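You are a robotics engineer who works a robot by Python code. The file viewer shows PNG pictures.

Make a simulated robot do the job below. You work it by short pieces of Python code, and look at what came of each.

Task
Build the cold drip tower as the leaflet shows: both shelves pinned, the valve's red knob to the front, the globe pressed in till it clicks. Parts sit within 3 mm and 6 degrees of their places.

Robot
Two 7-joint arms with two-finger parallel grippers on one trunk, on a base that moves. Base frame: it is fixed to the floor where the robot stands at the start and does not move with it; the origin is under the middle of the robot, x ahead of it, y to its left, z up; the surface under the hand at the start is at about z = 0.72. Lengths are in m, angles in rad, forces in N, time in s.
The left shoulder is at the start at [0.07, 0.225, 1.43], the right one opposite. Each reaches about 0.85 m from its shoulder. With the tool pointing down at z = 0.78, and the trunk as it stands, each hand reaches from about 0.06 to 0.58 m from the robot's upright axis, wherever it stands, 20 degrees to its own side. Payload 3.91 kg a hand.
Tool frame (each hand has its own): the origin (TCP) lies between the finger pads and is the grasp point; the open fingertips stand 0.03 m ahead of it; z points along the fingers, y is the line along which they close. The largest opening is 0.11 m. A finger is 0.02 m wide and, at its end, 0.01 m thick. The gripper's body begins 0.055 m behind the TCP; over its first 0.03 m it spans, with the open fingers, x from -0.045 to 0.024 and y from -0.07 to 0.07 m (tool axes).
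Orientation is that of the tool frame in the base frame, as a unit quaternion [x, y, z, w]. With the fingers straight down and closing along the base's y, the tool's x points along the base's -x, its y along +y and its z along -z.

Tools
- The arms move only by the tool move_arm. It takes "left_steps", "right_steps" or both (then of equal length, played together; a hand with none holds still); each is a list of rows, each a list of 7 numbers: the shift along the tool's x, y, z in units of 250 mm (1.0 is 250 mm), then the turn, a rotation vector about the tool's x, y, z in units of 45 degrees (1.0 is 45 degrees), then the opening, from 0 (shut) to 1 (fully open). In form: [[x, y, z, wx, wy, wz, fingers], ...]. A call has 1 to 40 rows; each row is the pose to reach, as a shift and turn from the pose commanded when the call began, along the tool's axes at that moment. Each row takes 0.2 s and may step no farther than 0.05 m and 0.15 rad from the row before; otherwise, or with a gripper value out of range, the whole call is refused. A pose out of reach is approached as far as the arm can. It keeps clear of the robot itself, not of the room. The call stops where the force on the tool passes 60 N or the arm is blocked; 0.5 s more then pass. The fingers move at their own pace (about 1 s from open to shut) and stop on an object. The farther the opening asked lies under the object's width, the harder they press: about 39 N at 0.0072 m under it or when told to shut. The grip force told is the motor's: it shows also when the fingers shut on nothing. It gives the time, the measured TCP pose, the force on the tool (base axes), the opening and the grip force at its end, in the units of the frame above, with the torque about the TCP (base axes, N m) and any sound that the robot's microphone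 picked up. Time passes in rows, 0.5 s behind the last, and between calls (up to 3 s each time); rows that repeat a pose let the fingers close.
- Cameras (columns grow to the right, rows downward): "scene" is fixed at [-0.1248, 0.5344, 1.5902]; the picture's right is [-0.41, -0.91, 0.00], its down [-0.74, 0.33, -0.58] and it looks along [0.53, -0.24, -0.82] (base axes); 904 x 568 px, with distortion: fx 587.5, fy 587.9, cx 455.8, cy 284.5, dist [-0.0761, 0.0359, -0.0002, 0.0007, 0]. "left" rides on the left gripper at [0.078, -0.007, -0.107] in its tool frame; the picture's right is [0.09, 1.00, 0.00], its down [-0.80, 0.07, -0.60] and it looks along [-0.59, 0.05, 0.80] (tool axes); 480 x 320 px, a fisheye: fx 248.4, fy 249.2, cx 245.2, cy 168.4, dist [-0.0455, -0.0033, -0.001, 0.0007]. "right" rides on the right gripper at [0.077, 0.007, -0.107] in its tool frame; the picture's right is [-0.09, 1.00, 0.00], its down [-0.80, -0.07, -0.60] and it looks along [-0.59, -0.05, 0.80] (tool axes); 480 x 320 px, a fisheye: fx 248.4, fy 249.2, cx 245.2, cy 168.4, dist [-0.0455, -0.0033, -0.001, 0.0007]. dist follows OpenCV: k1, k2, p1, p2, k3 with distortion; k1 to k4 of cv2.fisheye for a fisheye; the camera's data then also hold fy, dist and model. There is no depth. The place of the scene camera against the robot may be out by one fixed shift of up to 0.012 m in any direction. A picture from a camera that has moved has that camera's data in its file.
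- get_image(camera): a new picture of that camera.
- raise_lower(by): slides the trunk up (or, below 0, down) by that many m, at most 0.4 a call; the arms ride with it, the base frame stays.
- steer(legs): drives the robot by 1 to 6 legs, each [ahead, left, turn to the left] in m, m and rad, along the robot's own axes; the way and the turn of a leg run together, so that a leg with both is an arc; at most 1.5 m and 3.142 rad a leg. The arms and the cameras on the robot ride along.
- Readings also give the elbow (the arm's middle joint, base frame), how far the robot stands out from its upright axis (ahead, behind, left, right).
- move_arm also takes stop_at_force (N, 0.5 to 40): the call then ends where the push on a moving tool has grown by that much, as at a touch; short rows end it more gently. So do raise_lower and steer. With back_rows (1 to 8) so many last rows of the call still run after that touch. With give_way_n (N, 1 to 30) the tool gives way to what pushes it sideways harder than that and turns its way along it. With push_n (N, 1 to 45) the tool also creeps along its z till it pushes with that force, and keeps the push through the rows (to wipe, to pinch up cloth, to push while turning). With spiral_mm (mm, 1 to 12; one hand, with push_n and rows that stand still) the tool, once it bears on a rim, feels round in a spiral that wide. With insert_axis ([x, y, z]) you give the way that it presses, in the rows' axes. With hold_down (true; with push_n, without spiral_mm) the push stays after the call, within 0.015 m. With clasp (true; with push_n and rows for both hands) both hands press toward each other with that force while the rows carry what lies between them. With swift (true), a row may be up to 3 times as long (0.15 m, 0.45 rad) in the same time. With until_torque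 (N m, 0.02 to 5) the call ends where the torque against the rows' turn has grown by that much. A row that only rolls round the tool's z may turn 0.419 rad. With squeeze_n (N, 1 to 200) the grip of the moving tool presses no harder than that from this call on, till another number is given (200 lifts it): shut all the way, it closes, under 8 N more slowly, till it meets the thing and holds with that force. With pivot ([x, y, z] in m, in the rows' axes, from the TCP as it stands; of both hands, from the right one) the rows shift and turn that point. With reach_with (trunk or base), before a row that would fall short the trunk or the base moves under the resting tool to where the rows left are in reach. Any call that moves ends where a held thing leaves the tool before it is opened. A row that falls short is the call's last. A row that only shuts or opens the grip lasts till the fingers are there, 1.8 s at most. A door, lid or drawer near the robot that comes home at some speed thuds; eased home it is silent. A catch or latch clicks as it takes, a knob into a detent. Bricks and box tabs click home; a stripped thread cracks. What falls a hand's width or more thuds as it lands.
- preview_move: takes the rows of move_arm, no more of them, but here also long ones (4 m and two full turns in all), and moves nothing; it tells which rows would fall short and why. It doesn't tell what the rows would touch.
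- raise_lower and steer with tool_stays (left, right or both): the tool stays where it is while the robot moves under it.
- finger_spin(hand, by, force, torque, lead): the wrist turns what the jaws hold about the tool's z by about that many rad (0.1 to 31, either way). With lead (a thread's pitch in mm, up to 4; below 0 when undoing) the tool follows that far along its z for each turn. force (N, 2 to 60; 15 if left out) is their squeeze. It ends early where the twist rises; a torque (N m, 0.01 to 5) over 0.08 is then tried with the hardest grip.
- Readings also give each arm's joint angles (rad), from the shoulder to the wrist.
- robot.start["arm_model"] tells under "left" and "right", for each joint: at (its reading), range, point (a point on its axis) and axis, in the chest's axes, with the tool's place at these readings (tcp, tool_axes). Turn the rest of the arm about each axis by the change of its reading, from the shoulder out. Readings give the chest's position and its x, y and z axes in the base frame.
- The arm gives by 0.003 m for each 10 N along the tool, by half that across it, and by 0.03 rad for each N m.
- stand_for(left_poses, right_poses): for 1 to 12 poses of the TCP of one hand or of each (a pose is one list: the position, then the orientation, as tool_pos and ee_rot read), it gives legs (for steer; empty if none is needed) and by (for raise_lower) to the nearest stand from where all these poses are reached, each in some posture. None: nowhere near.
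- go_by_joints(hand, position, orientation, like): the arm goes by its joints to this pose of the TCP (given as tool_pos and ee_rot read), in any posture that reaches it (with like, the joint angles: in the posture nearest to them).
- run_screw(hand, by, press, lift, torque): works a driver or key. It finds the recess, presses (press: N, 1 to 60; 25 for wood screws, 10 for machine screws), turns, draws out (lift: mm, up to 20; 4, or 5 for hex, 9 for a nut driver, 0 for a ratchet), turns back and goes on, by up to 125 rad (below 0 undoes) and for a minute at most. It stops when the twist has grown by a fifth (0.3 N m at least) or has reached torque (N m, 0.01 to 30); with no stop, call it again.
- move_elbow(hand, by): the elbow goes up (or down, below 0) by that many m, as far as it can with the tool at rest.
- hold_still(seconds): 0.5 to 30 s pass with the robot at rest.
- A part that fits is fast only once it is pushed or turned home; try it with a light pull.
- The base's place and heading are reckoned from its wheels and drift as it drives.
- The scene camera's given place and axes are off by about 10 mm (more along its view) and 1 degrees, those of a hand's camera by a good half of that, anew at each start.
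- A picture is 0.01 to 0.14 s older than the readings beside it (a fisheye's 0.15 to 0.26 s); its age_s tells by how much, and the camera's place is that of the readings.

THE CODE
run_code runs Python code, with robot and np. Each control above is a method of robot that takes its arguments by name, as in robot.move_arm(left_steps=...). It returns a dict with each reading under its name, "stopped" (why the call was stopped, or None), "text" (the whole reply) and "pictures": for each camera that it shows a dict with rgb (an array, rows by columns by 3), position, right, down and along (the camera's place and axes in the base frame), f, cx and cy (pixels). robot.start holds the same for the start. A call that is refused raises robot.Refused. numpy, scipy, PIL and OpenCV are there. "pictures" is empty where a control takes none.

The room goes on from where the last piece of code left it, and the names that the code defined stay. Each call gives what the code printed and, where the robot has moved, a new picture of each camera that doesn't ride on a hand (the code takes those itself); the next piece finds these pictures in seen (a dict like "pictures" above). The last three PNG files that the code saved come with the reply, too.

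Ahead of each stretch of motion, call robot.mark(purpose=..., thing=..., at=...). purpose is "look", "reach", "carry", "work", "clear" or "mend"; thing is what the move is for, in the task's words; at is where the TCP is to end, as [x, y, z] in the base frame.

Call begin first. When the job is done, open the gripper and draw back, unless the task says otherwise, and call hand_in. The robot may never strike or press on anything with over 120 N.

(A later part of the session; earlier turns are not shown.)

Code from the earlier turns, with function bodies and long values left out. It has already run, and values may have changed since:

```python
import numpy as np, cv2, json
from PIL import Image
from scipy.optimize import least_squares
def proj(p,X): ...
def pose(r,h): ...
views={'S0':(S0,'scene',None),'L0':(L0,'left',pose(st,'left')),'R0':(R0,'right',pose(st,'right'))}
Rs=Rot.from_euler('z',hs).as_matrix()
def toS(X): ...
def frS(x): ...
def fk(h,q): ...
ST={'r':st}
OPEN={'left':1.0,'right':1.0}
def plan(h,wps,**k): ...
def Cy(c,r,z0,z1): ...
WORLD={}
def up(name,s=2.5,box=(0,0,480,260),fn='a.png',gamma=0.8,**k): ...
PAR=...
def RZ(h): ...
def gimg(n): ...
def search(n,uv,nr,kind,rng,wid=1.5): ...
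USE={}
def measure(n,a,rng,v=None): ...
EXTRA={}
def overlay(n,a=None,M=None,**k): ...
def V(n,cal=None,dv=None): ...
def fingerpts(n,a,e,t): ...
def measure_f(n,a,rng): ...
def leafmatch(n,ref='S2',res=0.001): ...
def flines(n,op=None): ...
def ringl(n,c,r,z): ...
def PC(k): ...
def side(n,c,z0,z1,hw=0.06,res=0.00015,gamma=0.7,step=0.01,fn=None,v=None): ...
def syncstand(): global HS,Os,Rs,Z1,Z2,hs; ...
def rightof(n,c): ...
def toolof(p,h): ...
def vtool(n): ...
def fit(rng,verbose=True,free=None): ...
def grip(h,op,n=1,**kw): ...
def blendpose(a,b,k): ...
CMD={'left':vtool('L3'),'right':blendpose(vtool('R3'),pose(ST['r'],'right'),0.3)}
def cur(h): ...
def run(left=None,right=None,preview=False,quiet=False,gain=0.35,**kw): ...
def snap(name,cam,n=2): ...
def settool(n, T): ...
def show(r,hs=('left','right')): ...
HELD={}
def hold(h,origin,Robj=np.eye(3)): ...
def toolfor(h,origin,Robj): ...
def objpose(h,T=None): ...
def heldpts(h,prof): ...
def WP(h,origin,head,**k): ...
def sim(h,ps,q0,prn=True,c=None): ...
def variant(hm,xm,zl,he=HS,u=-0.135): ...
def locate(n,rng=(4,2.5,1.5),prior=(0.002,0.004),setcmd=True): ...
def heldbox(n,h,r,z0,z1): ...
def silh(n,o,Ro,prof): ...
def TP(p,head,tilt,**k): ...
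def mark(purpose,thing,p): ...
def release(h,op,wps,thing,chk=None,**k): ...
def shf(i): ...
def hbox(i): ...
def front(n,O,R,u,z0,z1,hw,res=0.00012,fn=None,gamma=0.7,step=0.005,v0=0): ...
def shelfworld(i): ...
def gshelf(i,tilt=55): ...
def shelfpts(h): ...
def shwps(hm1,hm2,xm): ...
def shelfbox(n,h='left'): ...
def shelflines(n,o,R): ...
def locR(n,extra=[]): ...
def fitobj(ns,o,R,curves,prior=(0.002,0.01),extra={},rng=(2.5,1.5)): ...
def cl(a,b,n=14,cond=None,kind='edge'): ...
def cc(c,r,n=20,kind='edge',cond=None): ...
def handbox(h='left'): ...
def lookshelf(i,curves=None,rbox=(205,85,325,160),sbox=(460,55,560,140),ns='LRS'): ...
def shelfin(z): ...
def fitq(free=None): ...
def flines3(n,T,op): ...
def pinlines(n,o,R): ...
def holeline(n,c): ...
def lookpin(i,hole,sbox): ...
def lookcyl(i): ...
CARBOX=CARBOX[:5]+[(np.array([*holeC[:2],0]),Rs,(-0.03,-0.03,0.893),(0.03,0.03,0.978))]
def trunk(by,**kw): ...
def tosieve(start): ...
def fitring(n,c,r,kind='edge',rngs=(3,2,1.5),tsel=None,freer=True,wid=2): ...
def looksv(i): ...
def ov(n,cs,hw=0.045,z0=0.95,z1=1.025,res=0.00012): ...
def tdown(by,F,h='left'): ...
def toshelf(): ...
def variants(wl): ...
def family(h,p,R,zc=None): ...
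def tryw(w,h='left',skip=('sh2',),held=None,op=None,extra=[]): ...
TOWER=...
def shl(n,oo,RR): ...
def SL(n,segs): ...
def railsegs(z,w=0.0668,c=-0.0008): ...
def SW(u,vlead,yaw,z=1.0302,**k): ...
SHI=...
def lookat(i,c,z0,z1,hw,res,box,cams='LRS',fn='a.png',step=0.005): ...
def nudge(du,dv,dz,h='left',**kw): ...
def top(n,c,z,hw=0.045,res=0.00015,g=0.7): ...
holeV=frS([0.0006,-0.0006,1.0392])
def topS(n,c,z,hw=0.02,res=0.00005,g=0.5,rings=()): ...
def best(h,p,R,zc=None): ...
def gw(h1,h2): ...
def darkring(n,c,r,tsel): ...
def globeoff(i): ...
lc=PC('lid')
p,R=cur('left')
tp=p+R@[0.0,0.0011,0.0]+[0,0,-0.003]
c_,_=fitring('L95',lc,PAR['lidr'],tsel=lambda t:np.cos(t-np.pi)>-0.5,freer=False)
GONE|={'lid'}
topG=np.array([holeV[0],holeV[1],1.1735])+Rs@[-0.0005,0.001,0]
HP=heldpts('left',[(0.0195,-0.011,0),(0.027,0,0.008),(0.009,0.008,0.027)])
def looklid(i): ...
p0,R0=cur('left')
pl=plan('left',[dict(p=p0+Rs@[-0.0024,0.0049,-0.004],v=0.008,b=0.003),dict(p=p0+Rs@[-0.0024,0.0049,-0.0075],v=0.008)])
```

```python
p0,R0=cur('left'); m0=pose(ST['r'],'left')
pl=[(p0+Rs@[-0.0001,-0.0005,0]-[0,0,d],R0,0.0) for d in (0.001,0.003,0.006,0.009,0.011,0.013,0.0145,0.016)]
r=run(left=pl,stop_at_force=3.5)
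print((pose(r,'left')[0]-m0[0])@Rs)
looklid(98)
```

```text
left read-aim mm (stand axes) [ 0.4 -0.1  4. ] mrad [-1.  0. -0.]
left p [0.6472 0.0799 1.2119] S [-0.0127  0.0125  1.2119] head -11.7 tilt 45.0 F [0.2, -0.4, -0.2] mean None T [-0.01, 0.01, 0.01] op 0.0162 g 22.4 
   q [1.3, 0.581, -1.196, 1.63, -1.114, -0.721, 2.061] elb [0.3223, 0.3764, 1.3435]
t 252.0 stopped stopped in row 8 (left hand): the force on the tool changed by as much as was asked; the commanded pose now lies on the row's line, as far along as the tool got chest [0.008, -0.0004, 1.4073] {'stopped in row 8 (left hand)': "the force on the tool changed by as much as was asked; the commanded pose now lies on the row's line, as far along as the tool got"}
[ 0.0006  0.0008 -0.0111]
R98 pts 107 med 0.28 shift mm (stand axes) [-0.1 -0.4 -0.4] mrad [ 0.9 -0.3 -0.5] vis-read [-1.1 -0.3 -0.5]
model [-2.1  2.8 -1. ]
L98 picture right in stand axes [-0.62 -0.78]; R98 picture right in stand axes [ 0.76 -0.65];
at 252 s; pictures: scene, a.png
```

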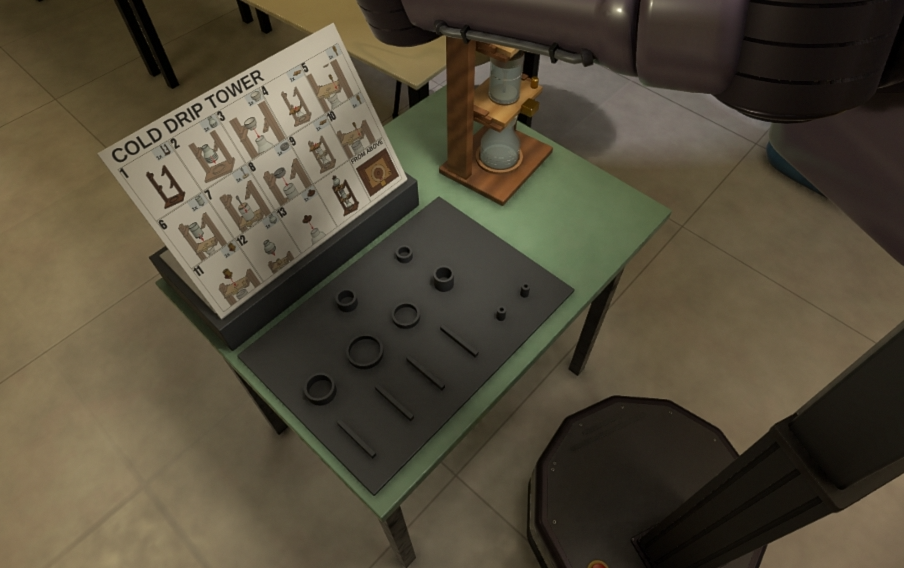

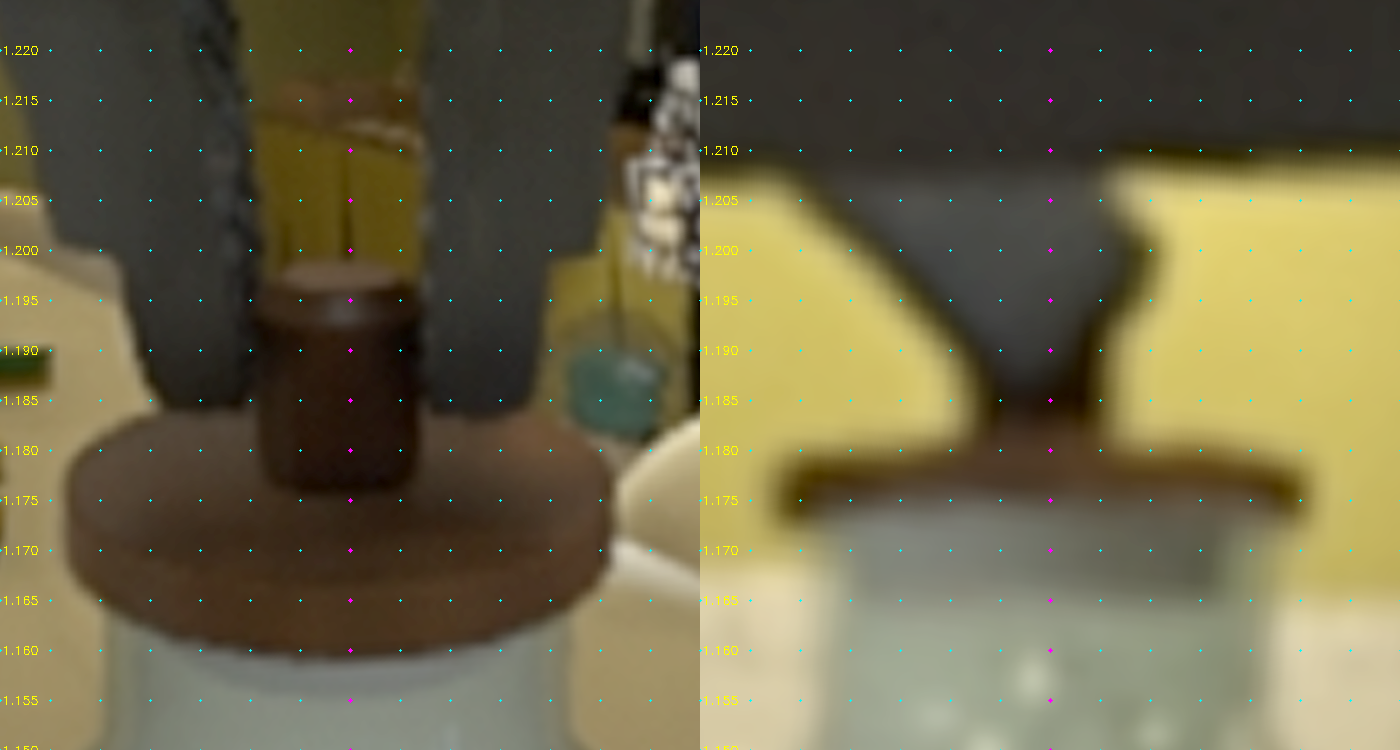

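```python
WORLD['lidIn']=[Cy(topG,0.027,1.173,1.181),Cy(topG,0.009,1.181,1.2)]
p0,R0=cur('left')
We=[dict(p=p0-0.05*R0[:,2],b=0.03),TP([0.45,0.12,1.08],-8,45,op=0.9)]
OPEN['left']=0.36; pl=tryw(We,skip=()); pv=run(left=pl,preview=True); OPEN['left']=0.0
if 'every row is in reach' in pv['text']:
    mark('clear','lid',pl[-1][0]); grip('left',0.36)
    r=run(left=plan('left',We))
    snap('L99','left'); snap('R99','right'); snap('S99','scene')
    USE['L99']=USE['L19']|GONE; EXTRA['L99']=CARBOX+TOWER+SHI; q=locate('L99'); locR('R99',TOWER+SHI)
    up('L99',s=3,fn='a.png')
    Image.fromarray(np.hstack([side(n,holeV,0.70,1.21,0.1,res=0.00042,step=0.02) for n in ('L99','R99','S99')])).save('b.png')
```

```text
9 margin [1.66 1.01 1.04 0.26 0.21 0.92 0.71] err 0.0002 end [ 0.98  1.   -1.53  2.25 -0.53 -1.09  1.95] elb [0.222 0.464 1.31 ]
clear: fing/lidIn 11@0, fing/globeIn 20@0, body/lidIn 85@0, body/globeIn 94@0
9 rows: every row is in reach
left p [0.6468 0.0801 1.2119] S [-0.013   0.0129  1.2119] head -11.7 tilt 45.1 F [1.1, 0.4, -0.2] mean [0.42, -0.23, 0.2] T [0.0, 0.01, -0.02] op 0.0393 g 0.1 
   q [1.3, 0.581, -1.196, 1.63, -1.115, -0.721, 2.061] elb [0.3223, 0.3764, 1.3435]
t 252.7 stopped None chest [0.0078, -0.0003, 1.4074] {}
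left read-aim mm (stand axes) [-0.1 -1.2  0.9] mrad [ 4.  5. -3.]
left p [0.4505 0.1189 1.0809] S [-0.1652  0.1428  1.0809] head -8.2 tilt 45.4 F [0.4, 0.2, -0.5] mean None T [0.01, 0.0, -0.02] op 0.0997 g 0.0 
   q [0.998, 0.983, -1.51, 2.255, -0.627, -1.098, 2.035] elb [0.224, 0.4612, 1.3084]
t 256.0 stopped None chest [0.0054, 0.0015, 1.4041] {}
L99 pts 175 med 0.22 shift mm (stand axes) [-0.9  1.6  0.1] mrad [-1.9  1.4  0.5] vis-read [-0.9  2.3 -0.6]
R99 pts 105 med 0.28 shift mm (stand axes) [-0.8  0.1  0.2] mrad [ 0.1 -0.7  0.3] vis-read [-1.4 -0.4 -0.2]
at 256 s; pictures: scene, a.png, b.png
```

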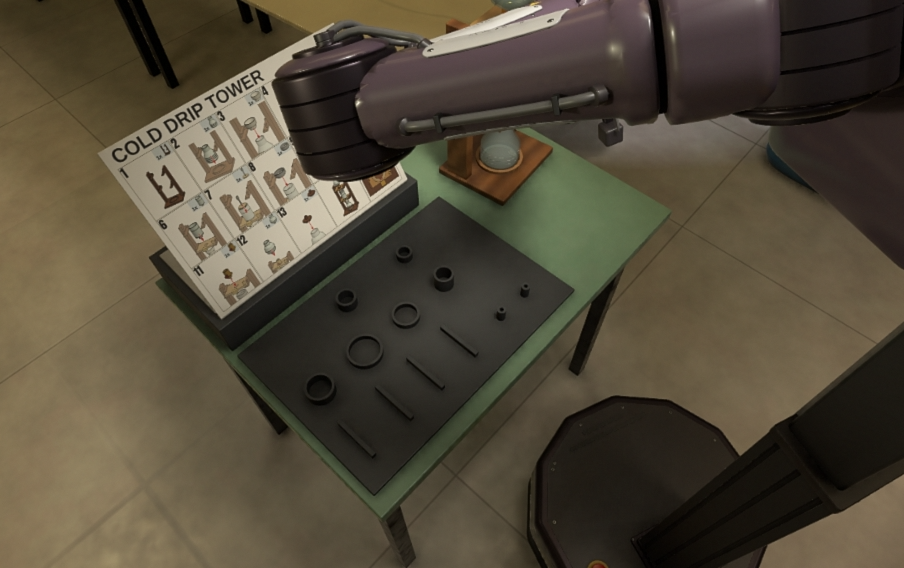

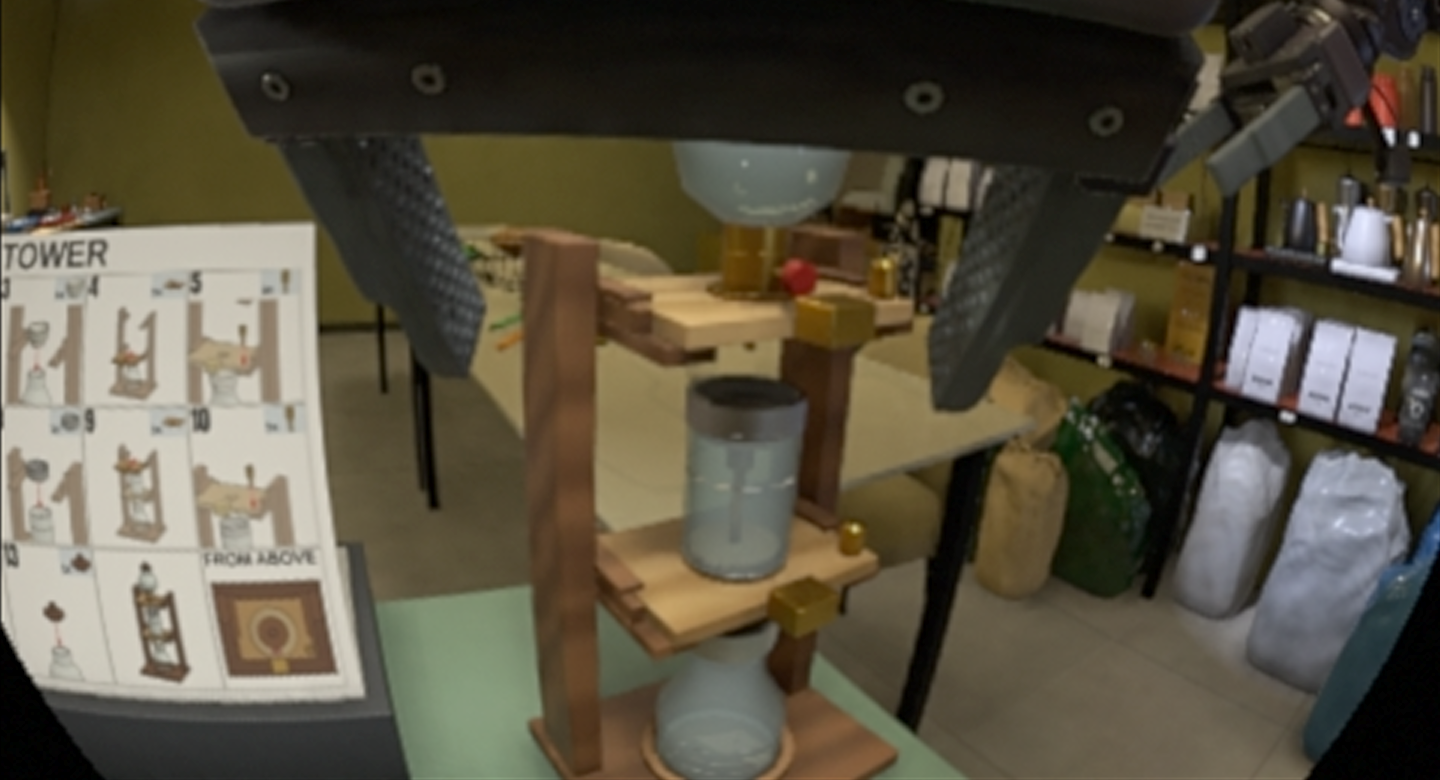

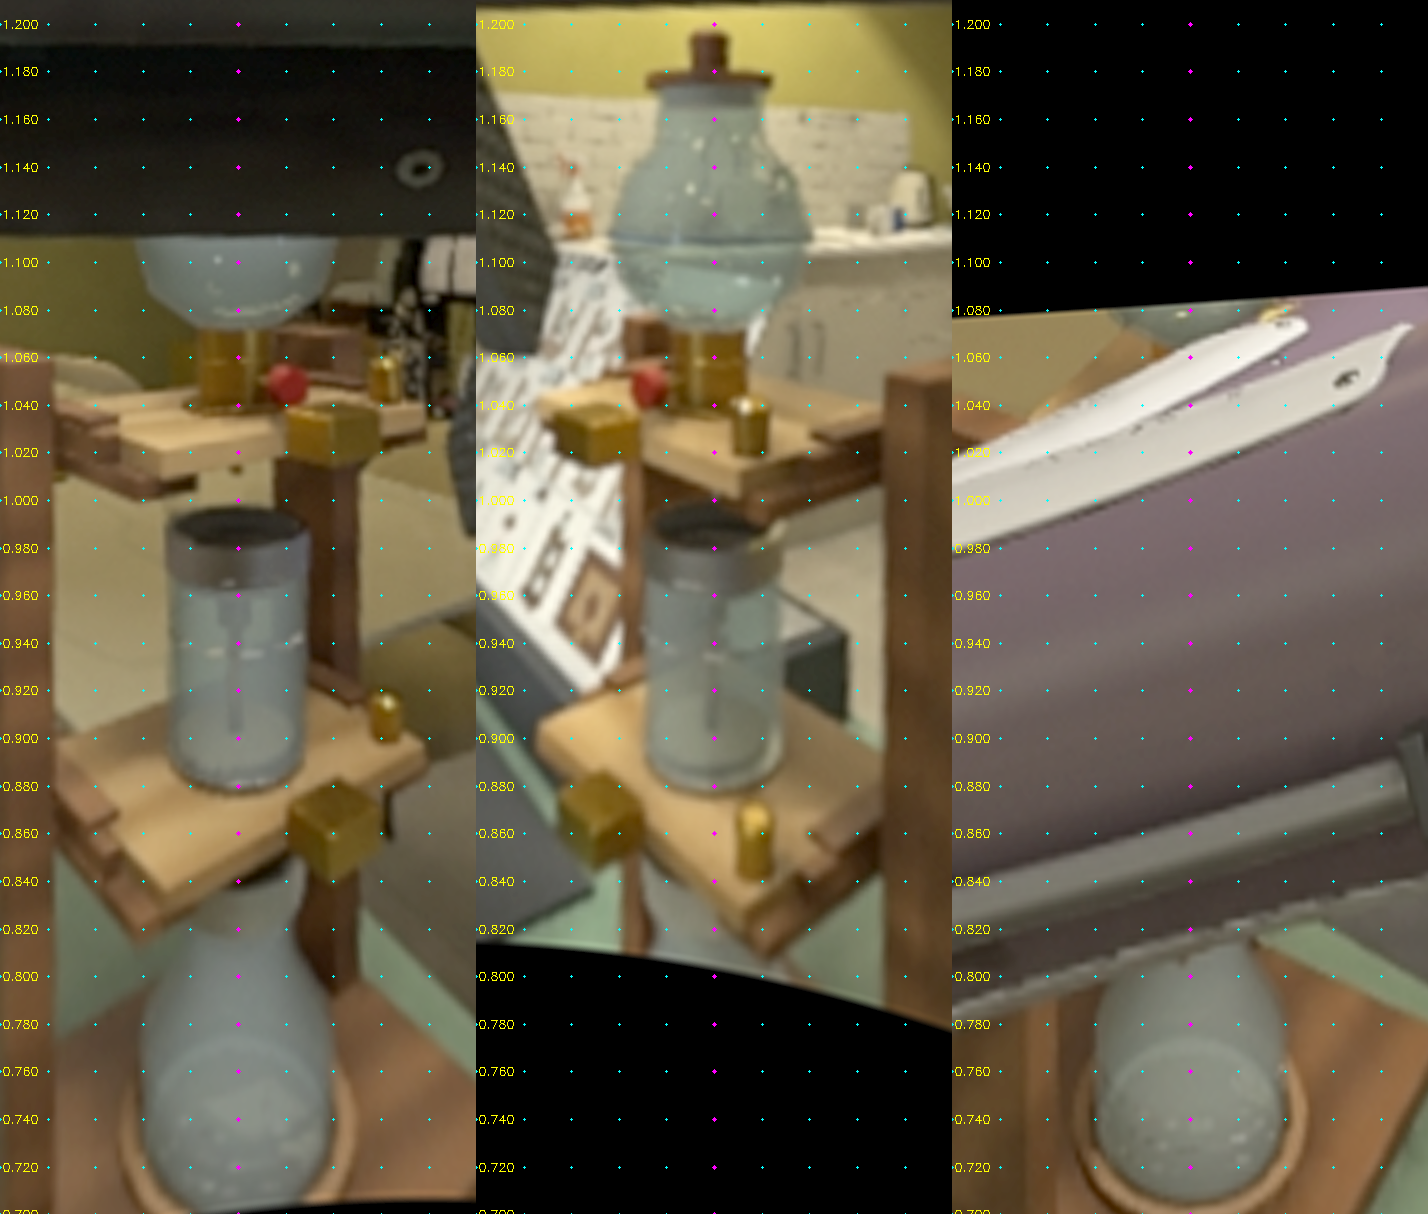

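```python
def redc(n,c):
    v=V(n); uv=proj(v,np.array([c]))[0]; x0,y0=int(uv[0])-14,max(0,int(uv[1])-14); a=v['rgb'][y0:y0+28,x0:x0+28].astype(float)
    w=np.clip((a[...,0]-1.9*a[...,1])/(a[...,0]+10),0,None); w=(w>0.08)*1.0; Y,X=np.mgrid[:w.shape[0],:w.shape[1]]
    return np.array([x0+(X*w).sum()/w.sum(),y0+(Y*w).sum()/w.sum()]),w.sum()
k0=frS([-0.031,0,1.051]); obs={n:redc(n,k0) for n in ('L99','R99','S93')}
s=least_squares(lambda x:np.concatenate([proj(V(n),x[None])[0]-o[0] for n,o in obs.items()]),k0,x_scale=1e-3); kS=toS(s.x); print('knob',kS,'resid',s.fun.round(2))
# valve axis from the side views: L -1.2, R -1.8, S -0.6 mm
print('knob angle from the front, deg',np.degrees(np.arctan2(kS[1]-0.0008,-(kS[0]-0.0002))).round(1))
first=[n for n in views if n[0]=='S'][0]; print(first)
a=V(first)['rgb']; b=V('S99')['rgb']
Image.fromarray(np.vstack([np.hstack([a[120:500,220:620],b[120:500,220:620]])])).resize((1600,760),Image.LANCZOS).save('a.png')
Image.fromarray(np.hstack([side('L84',holeV,0.72,0.9,0.06,res=0.00022,step=0.01),side('L75',holeV,0.72,0.9,0.06,res=0.00022,step=0.01),side('S96' if 'S96' in views else 'S87',holeV,0.72,0.9,0.06,res=0.00022,step=0.01)])).save('b.png')
print(ST['r']['left_opening'],ST['r']['right_opening'])
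```

```text
knob [-0.0314  0.0017  1.0522] resid [ 0.33 -0.39 -0.    0.17  0.39 -0.32]
knob angle from the front, deg 1.7
S0
0.0997 0.0988
at 256 s; pictures: a.png, b.png
```

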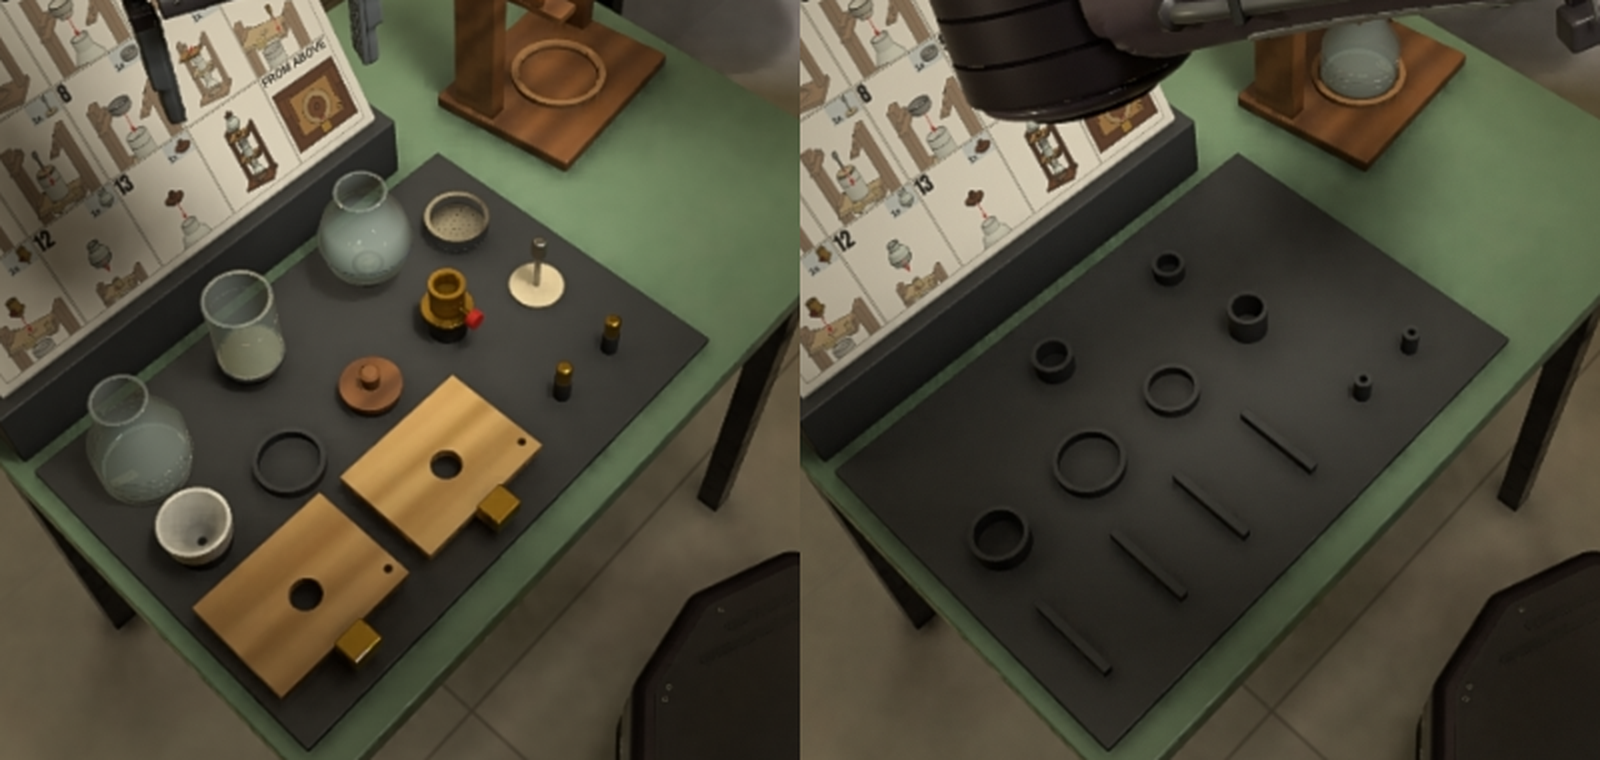

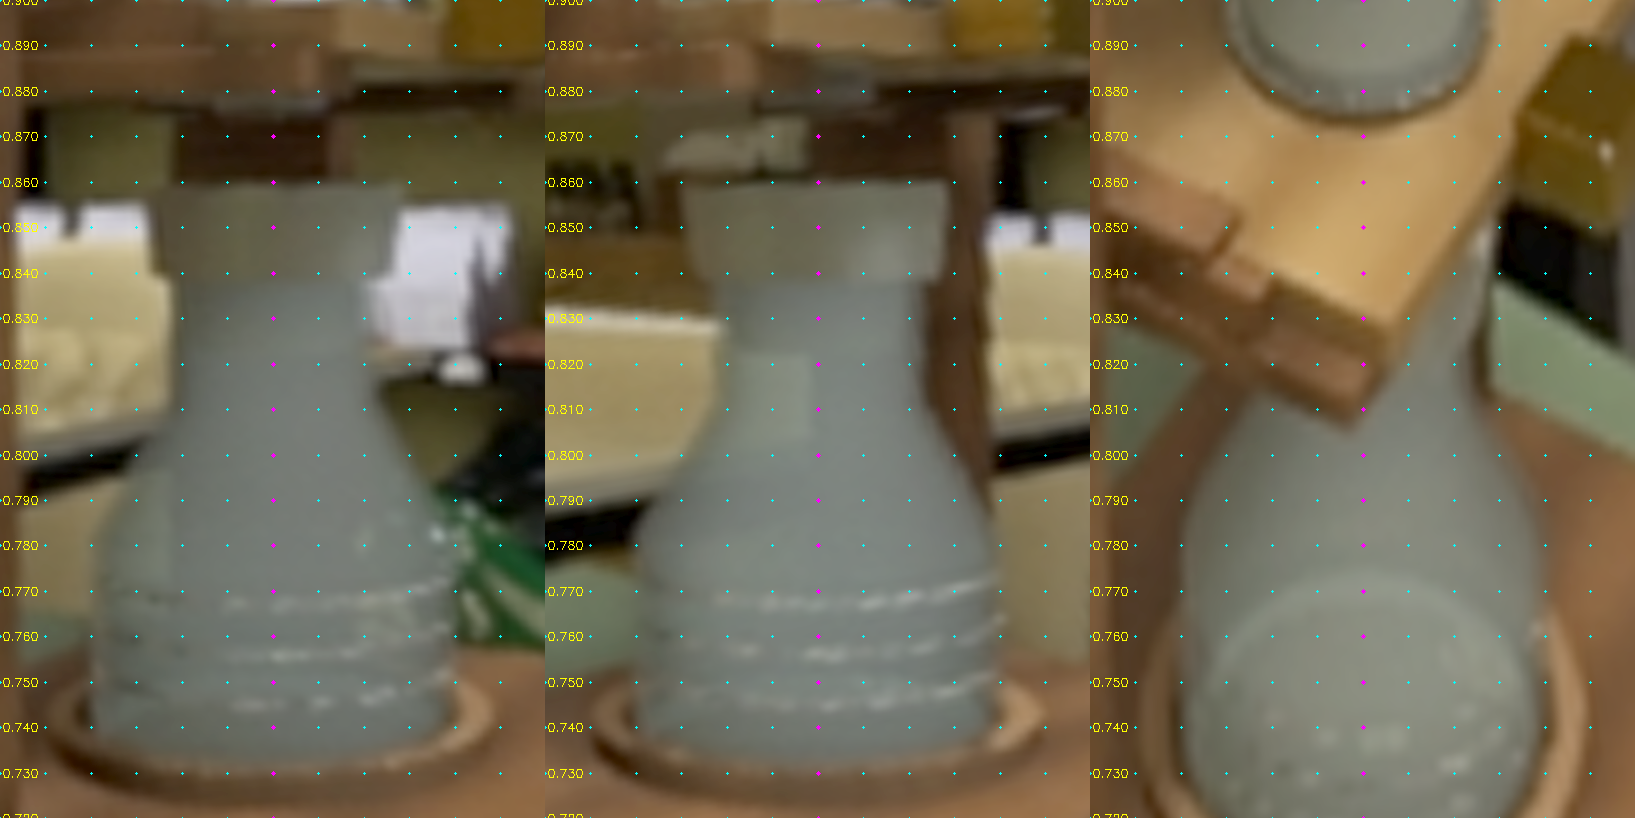

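Request:
hand_in()

```text
Handed in.
```

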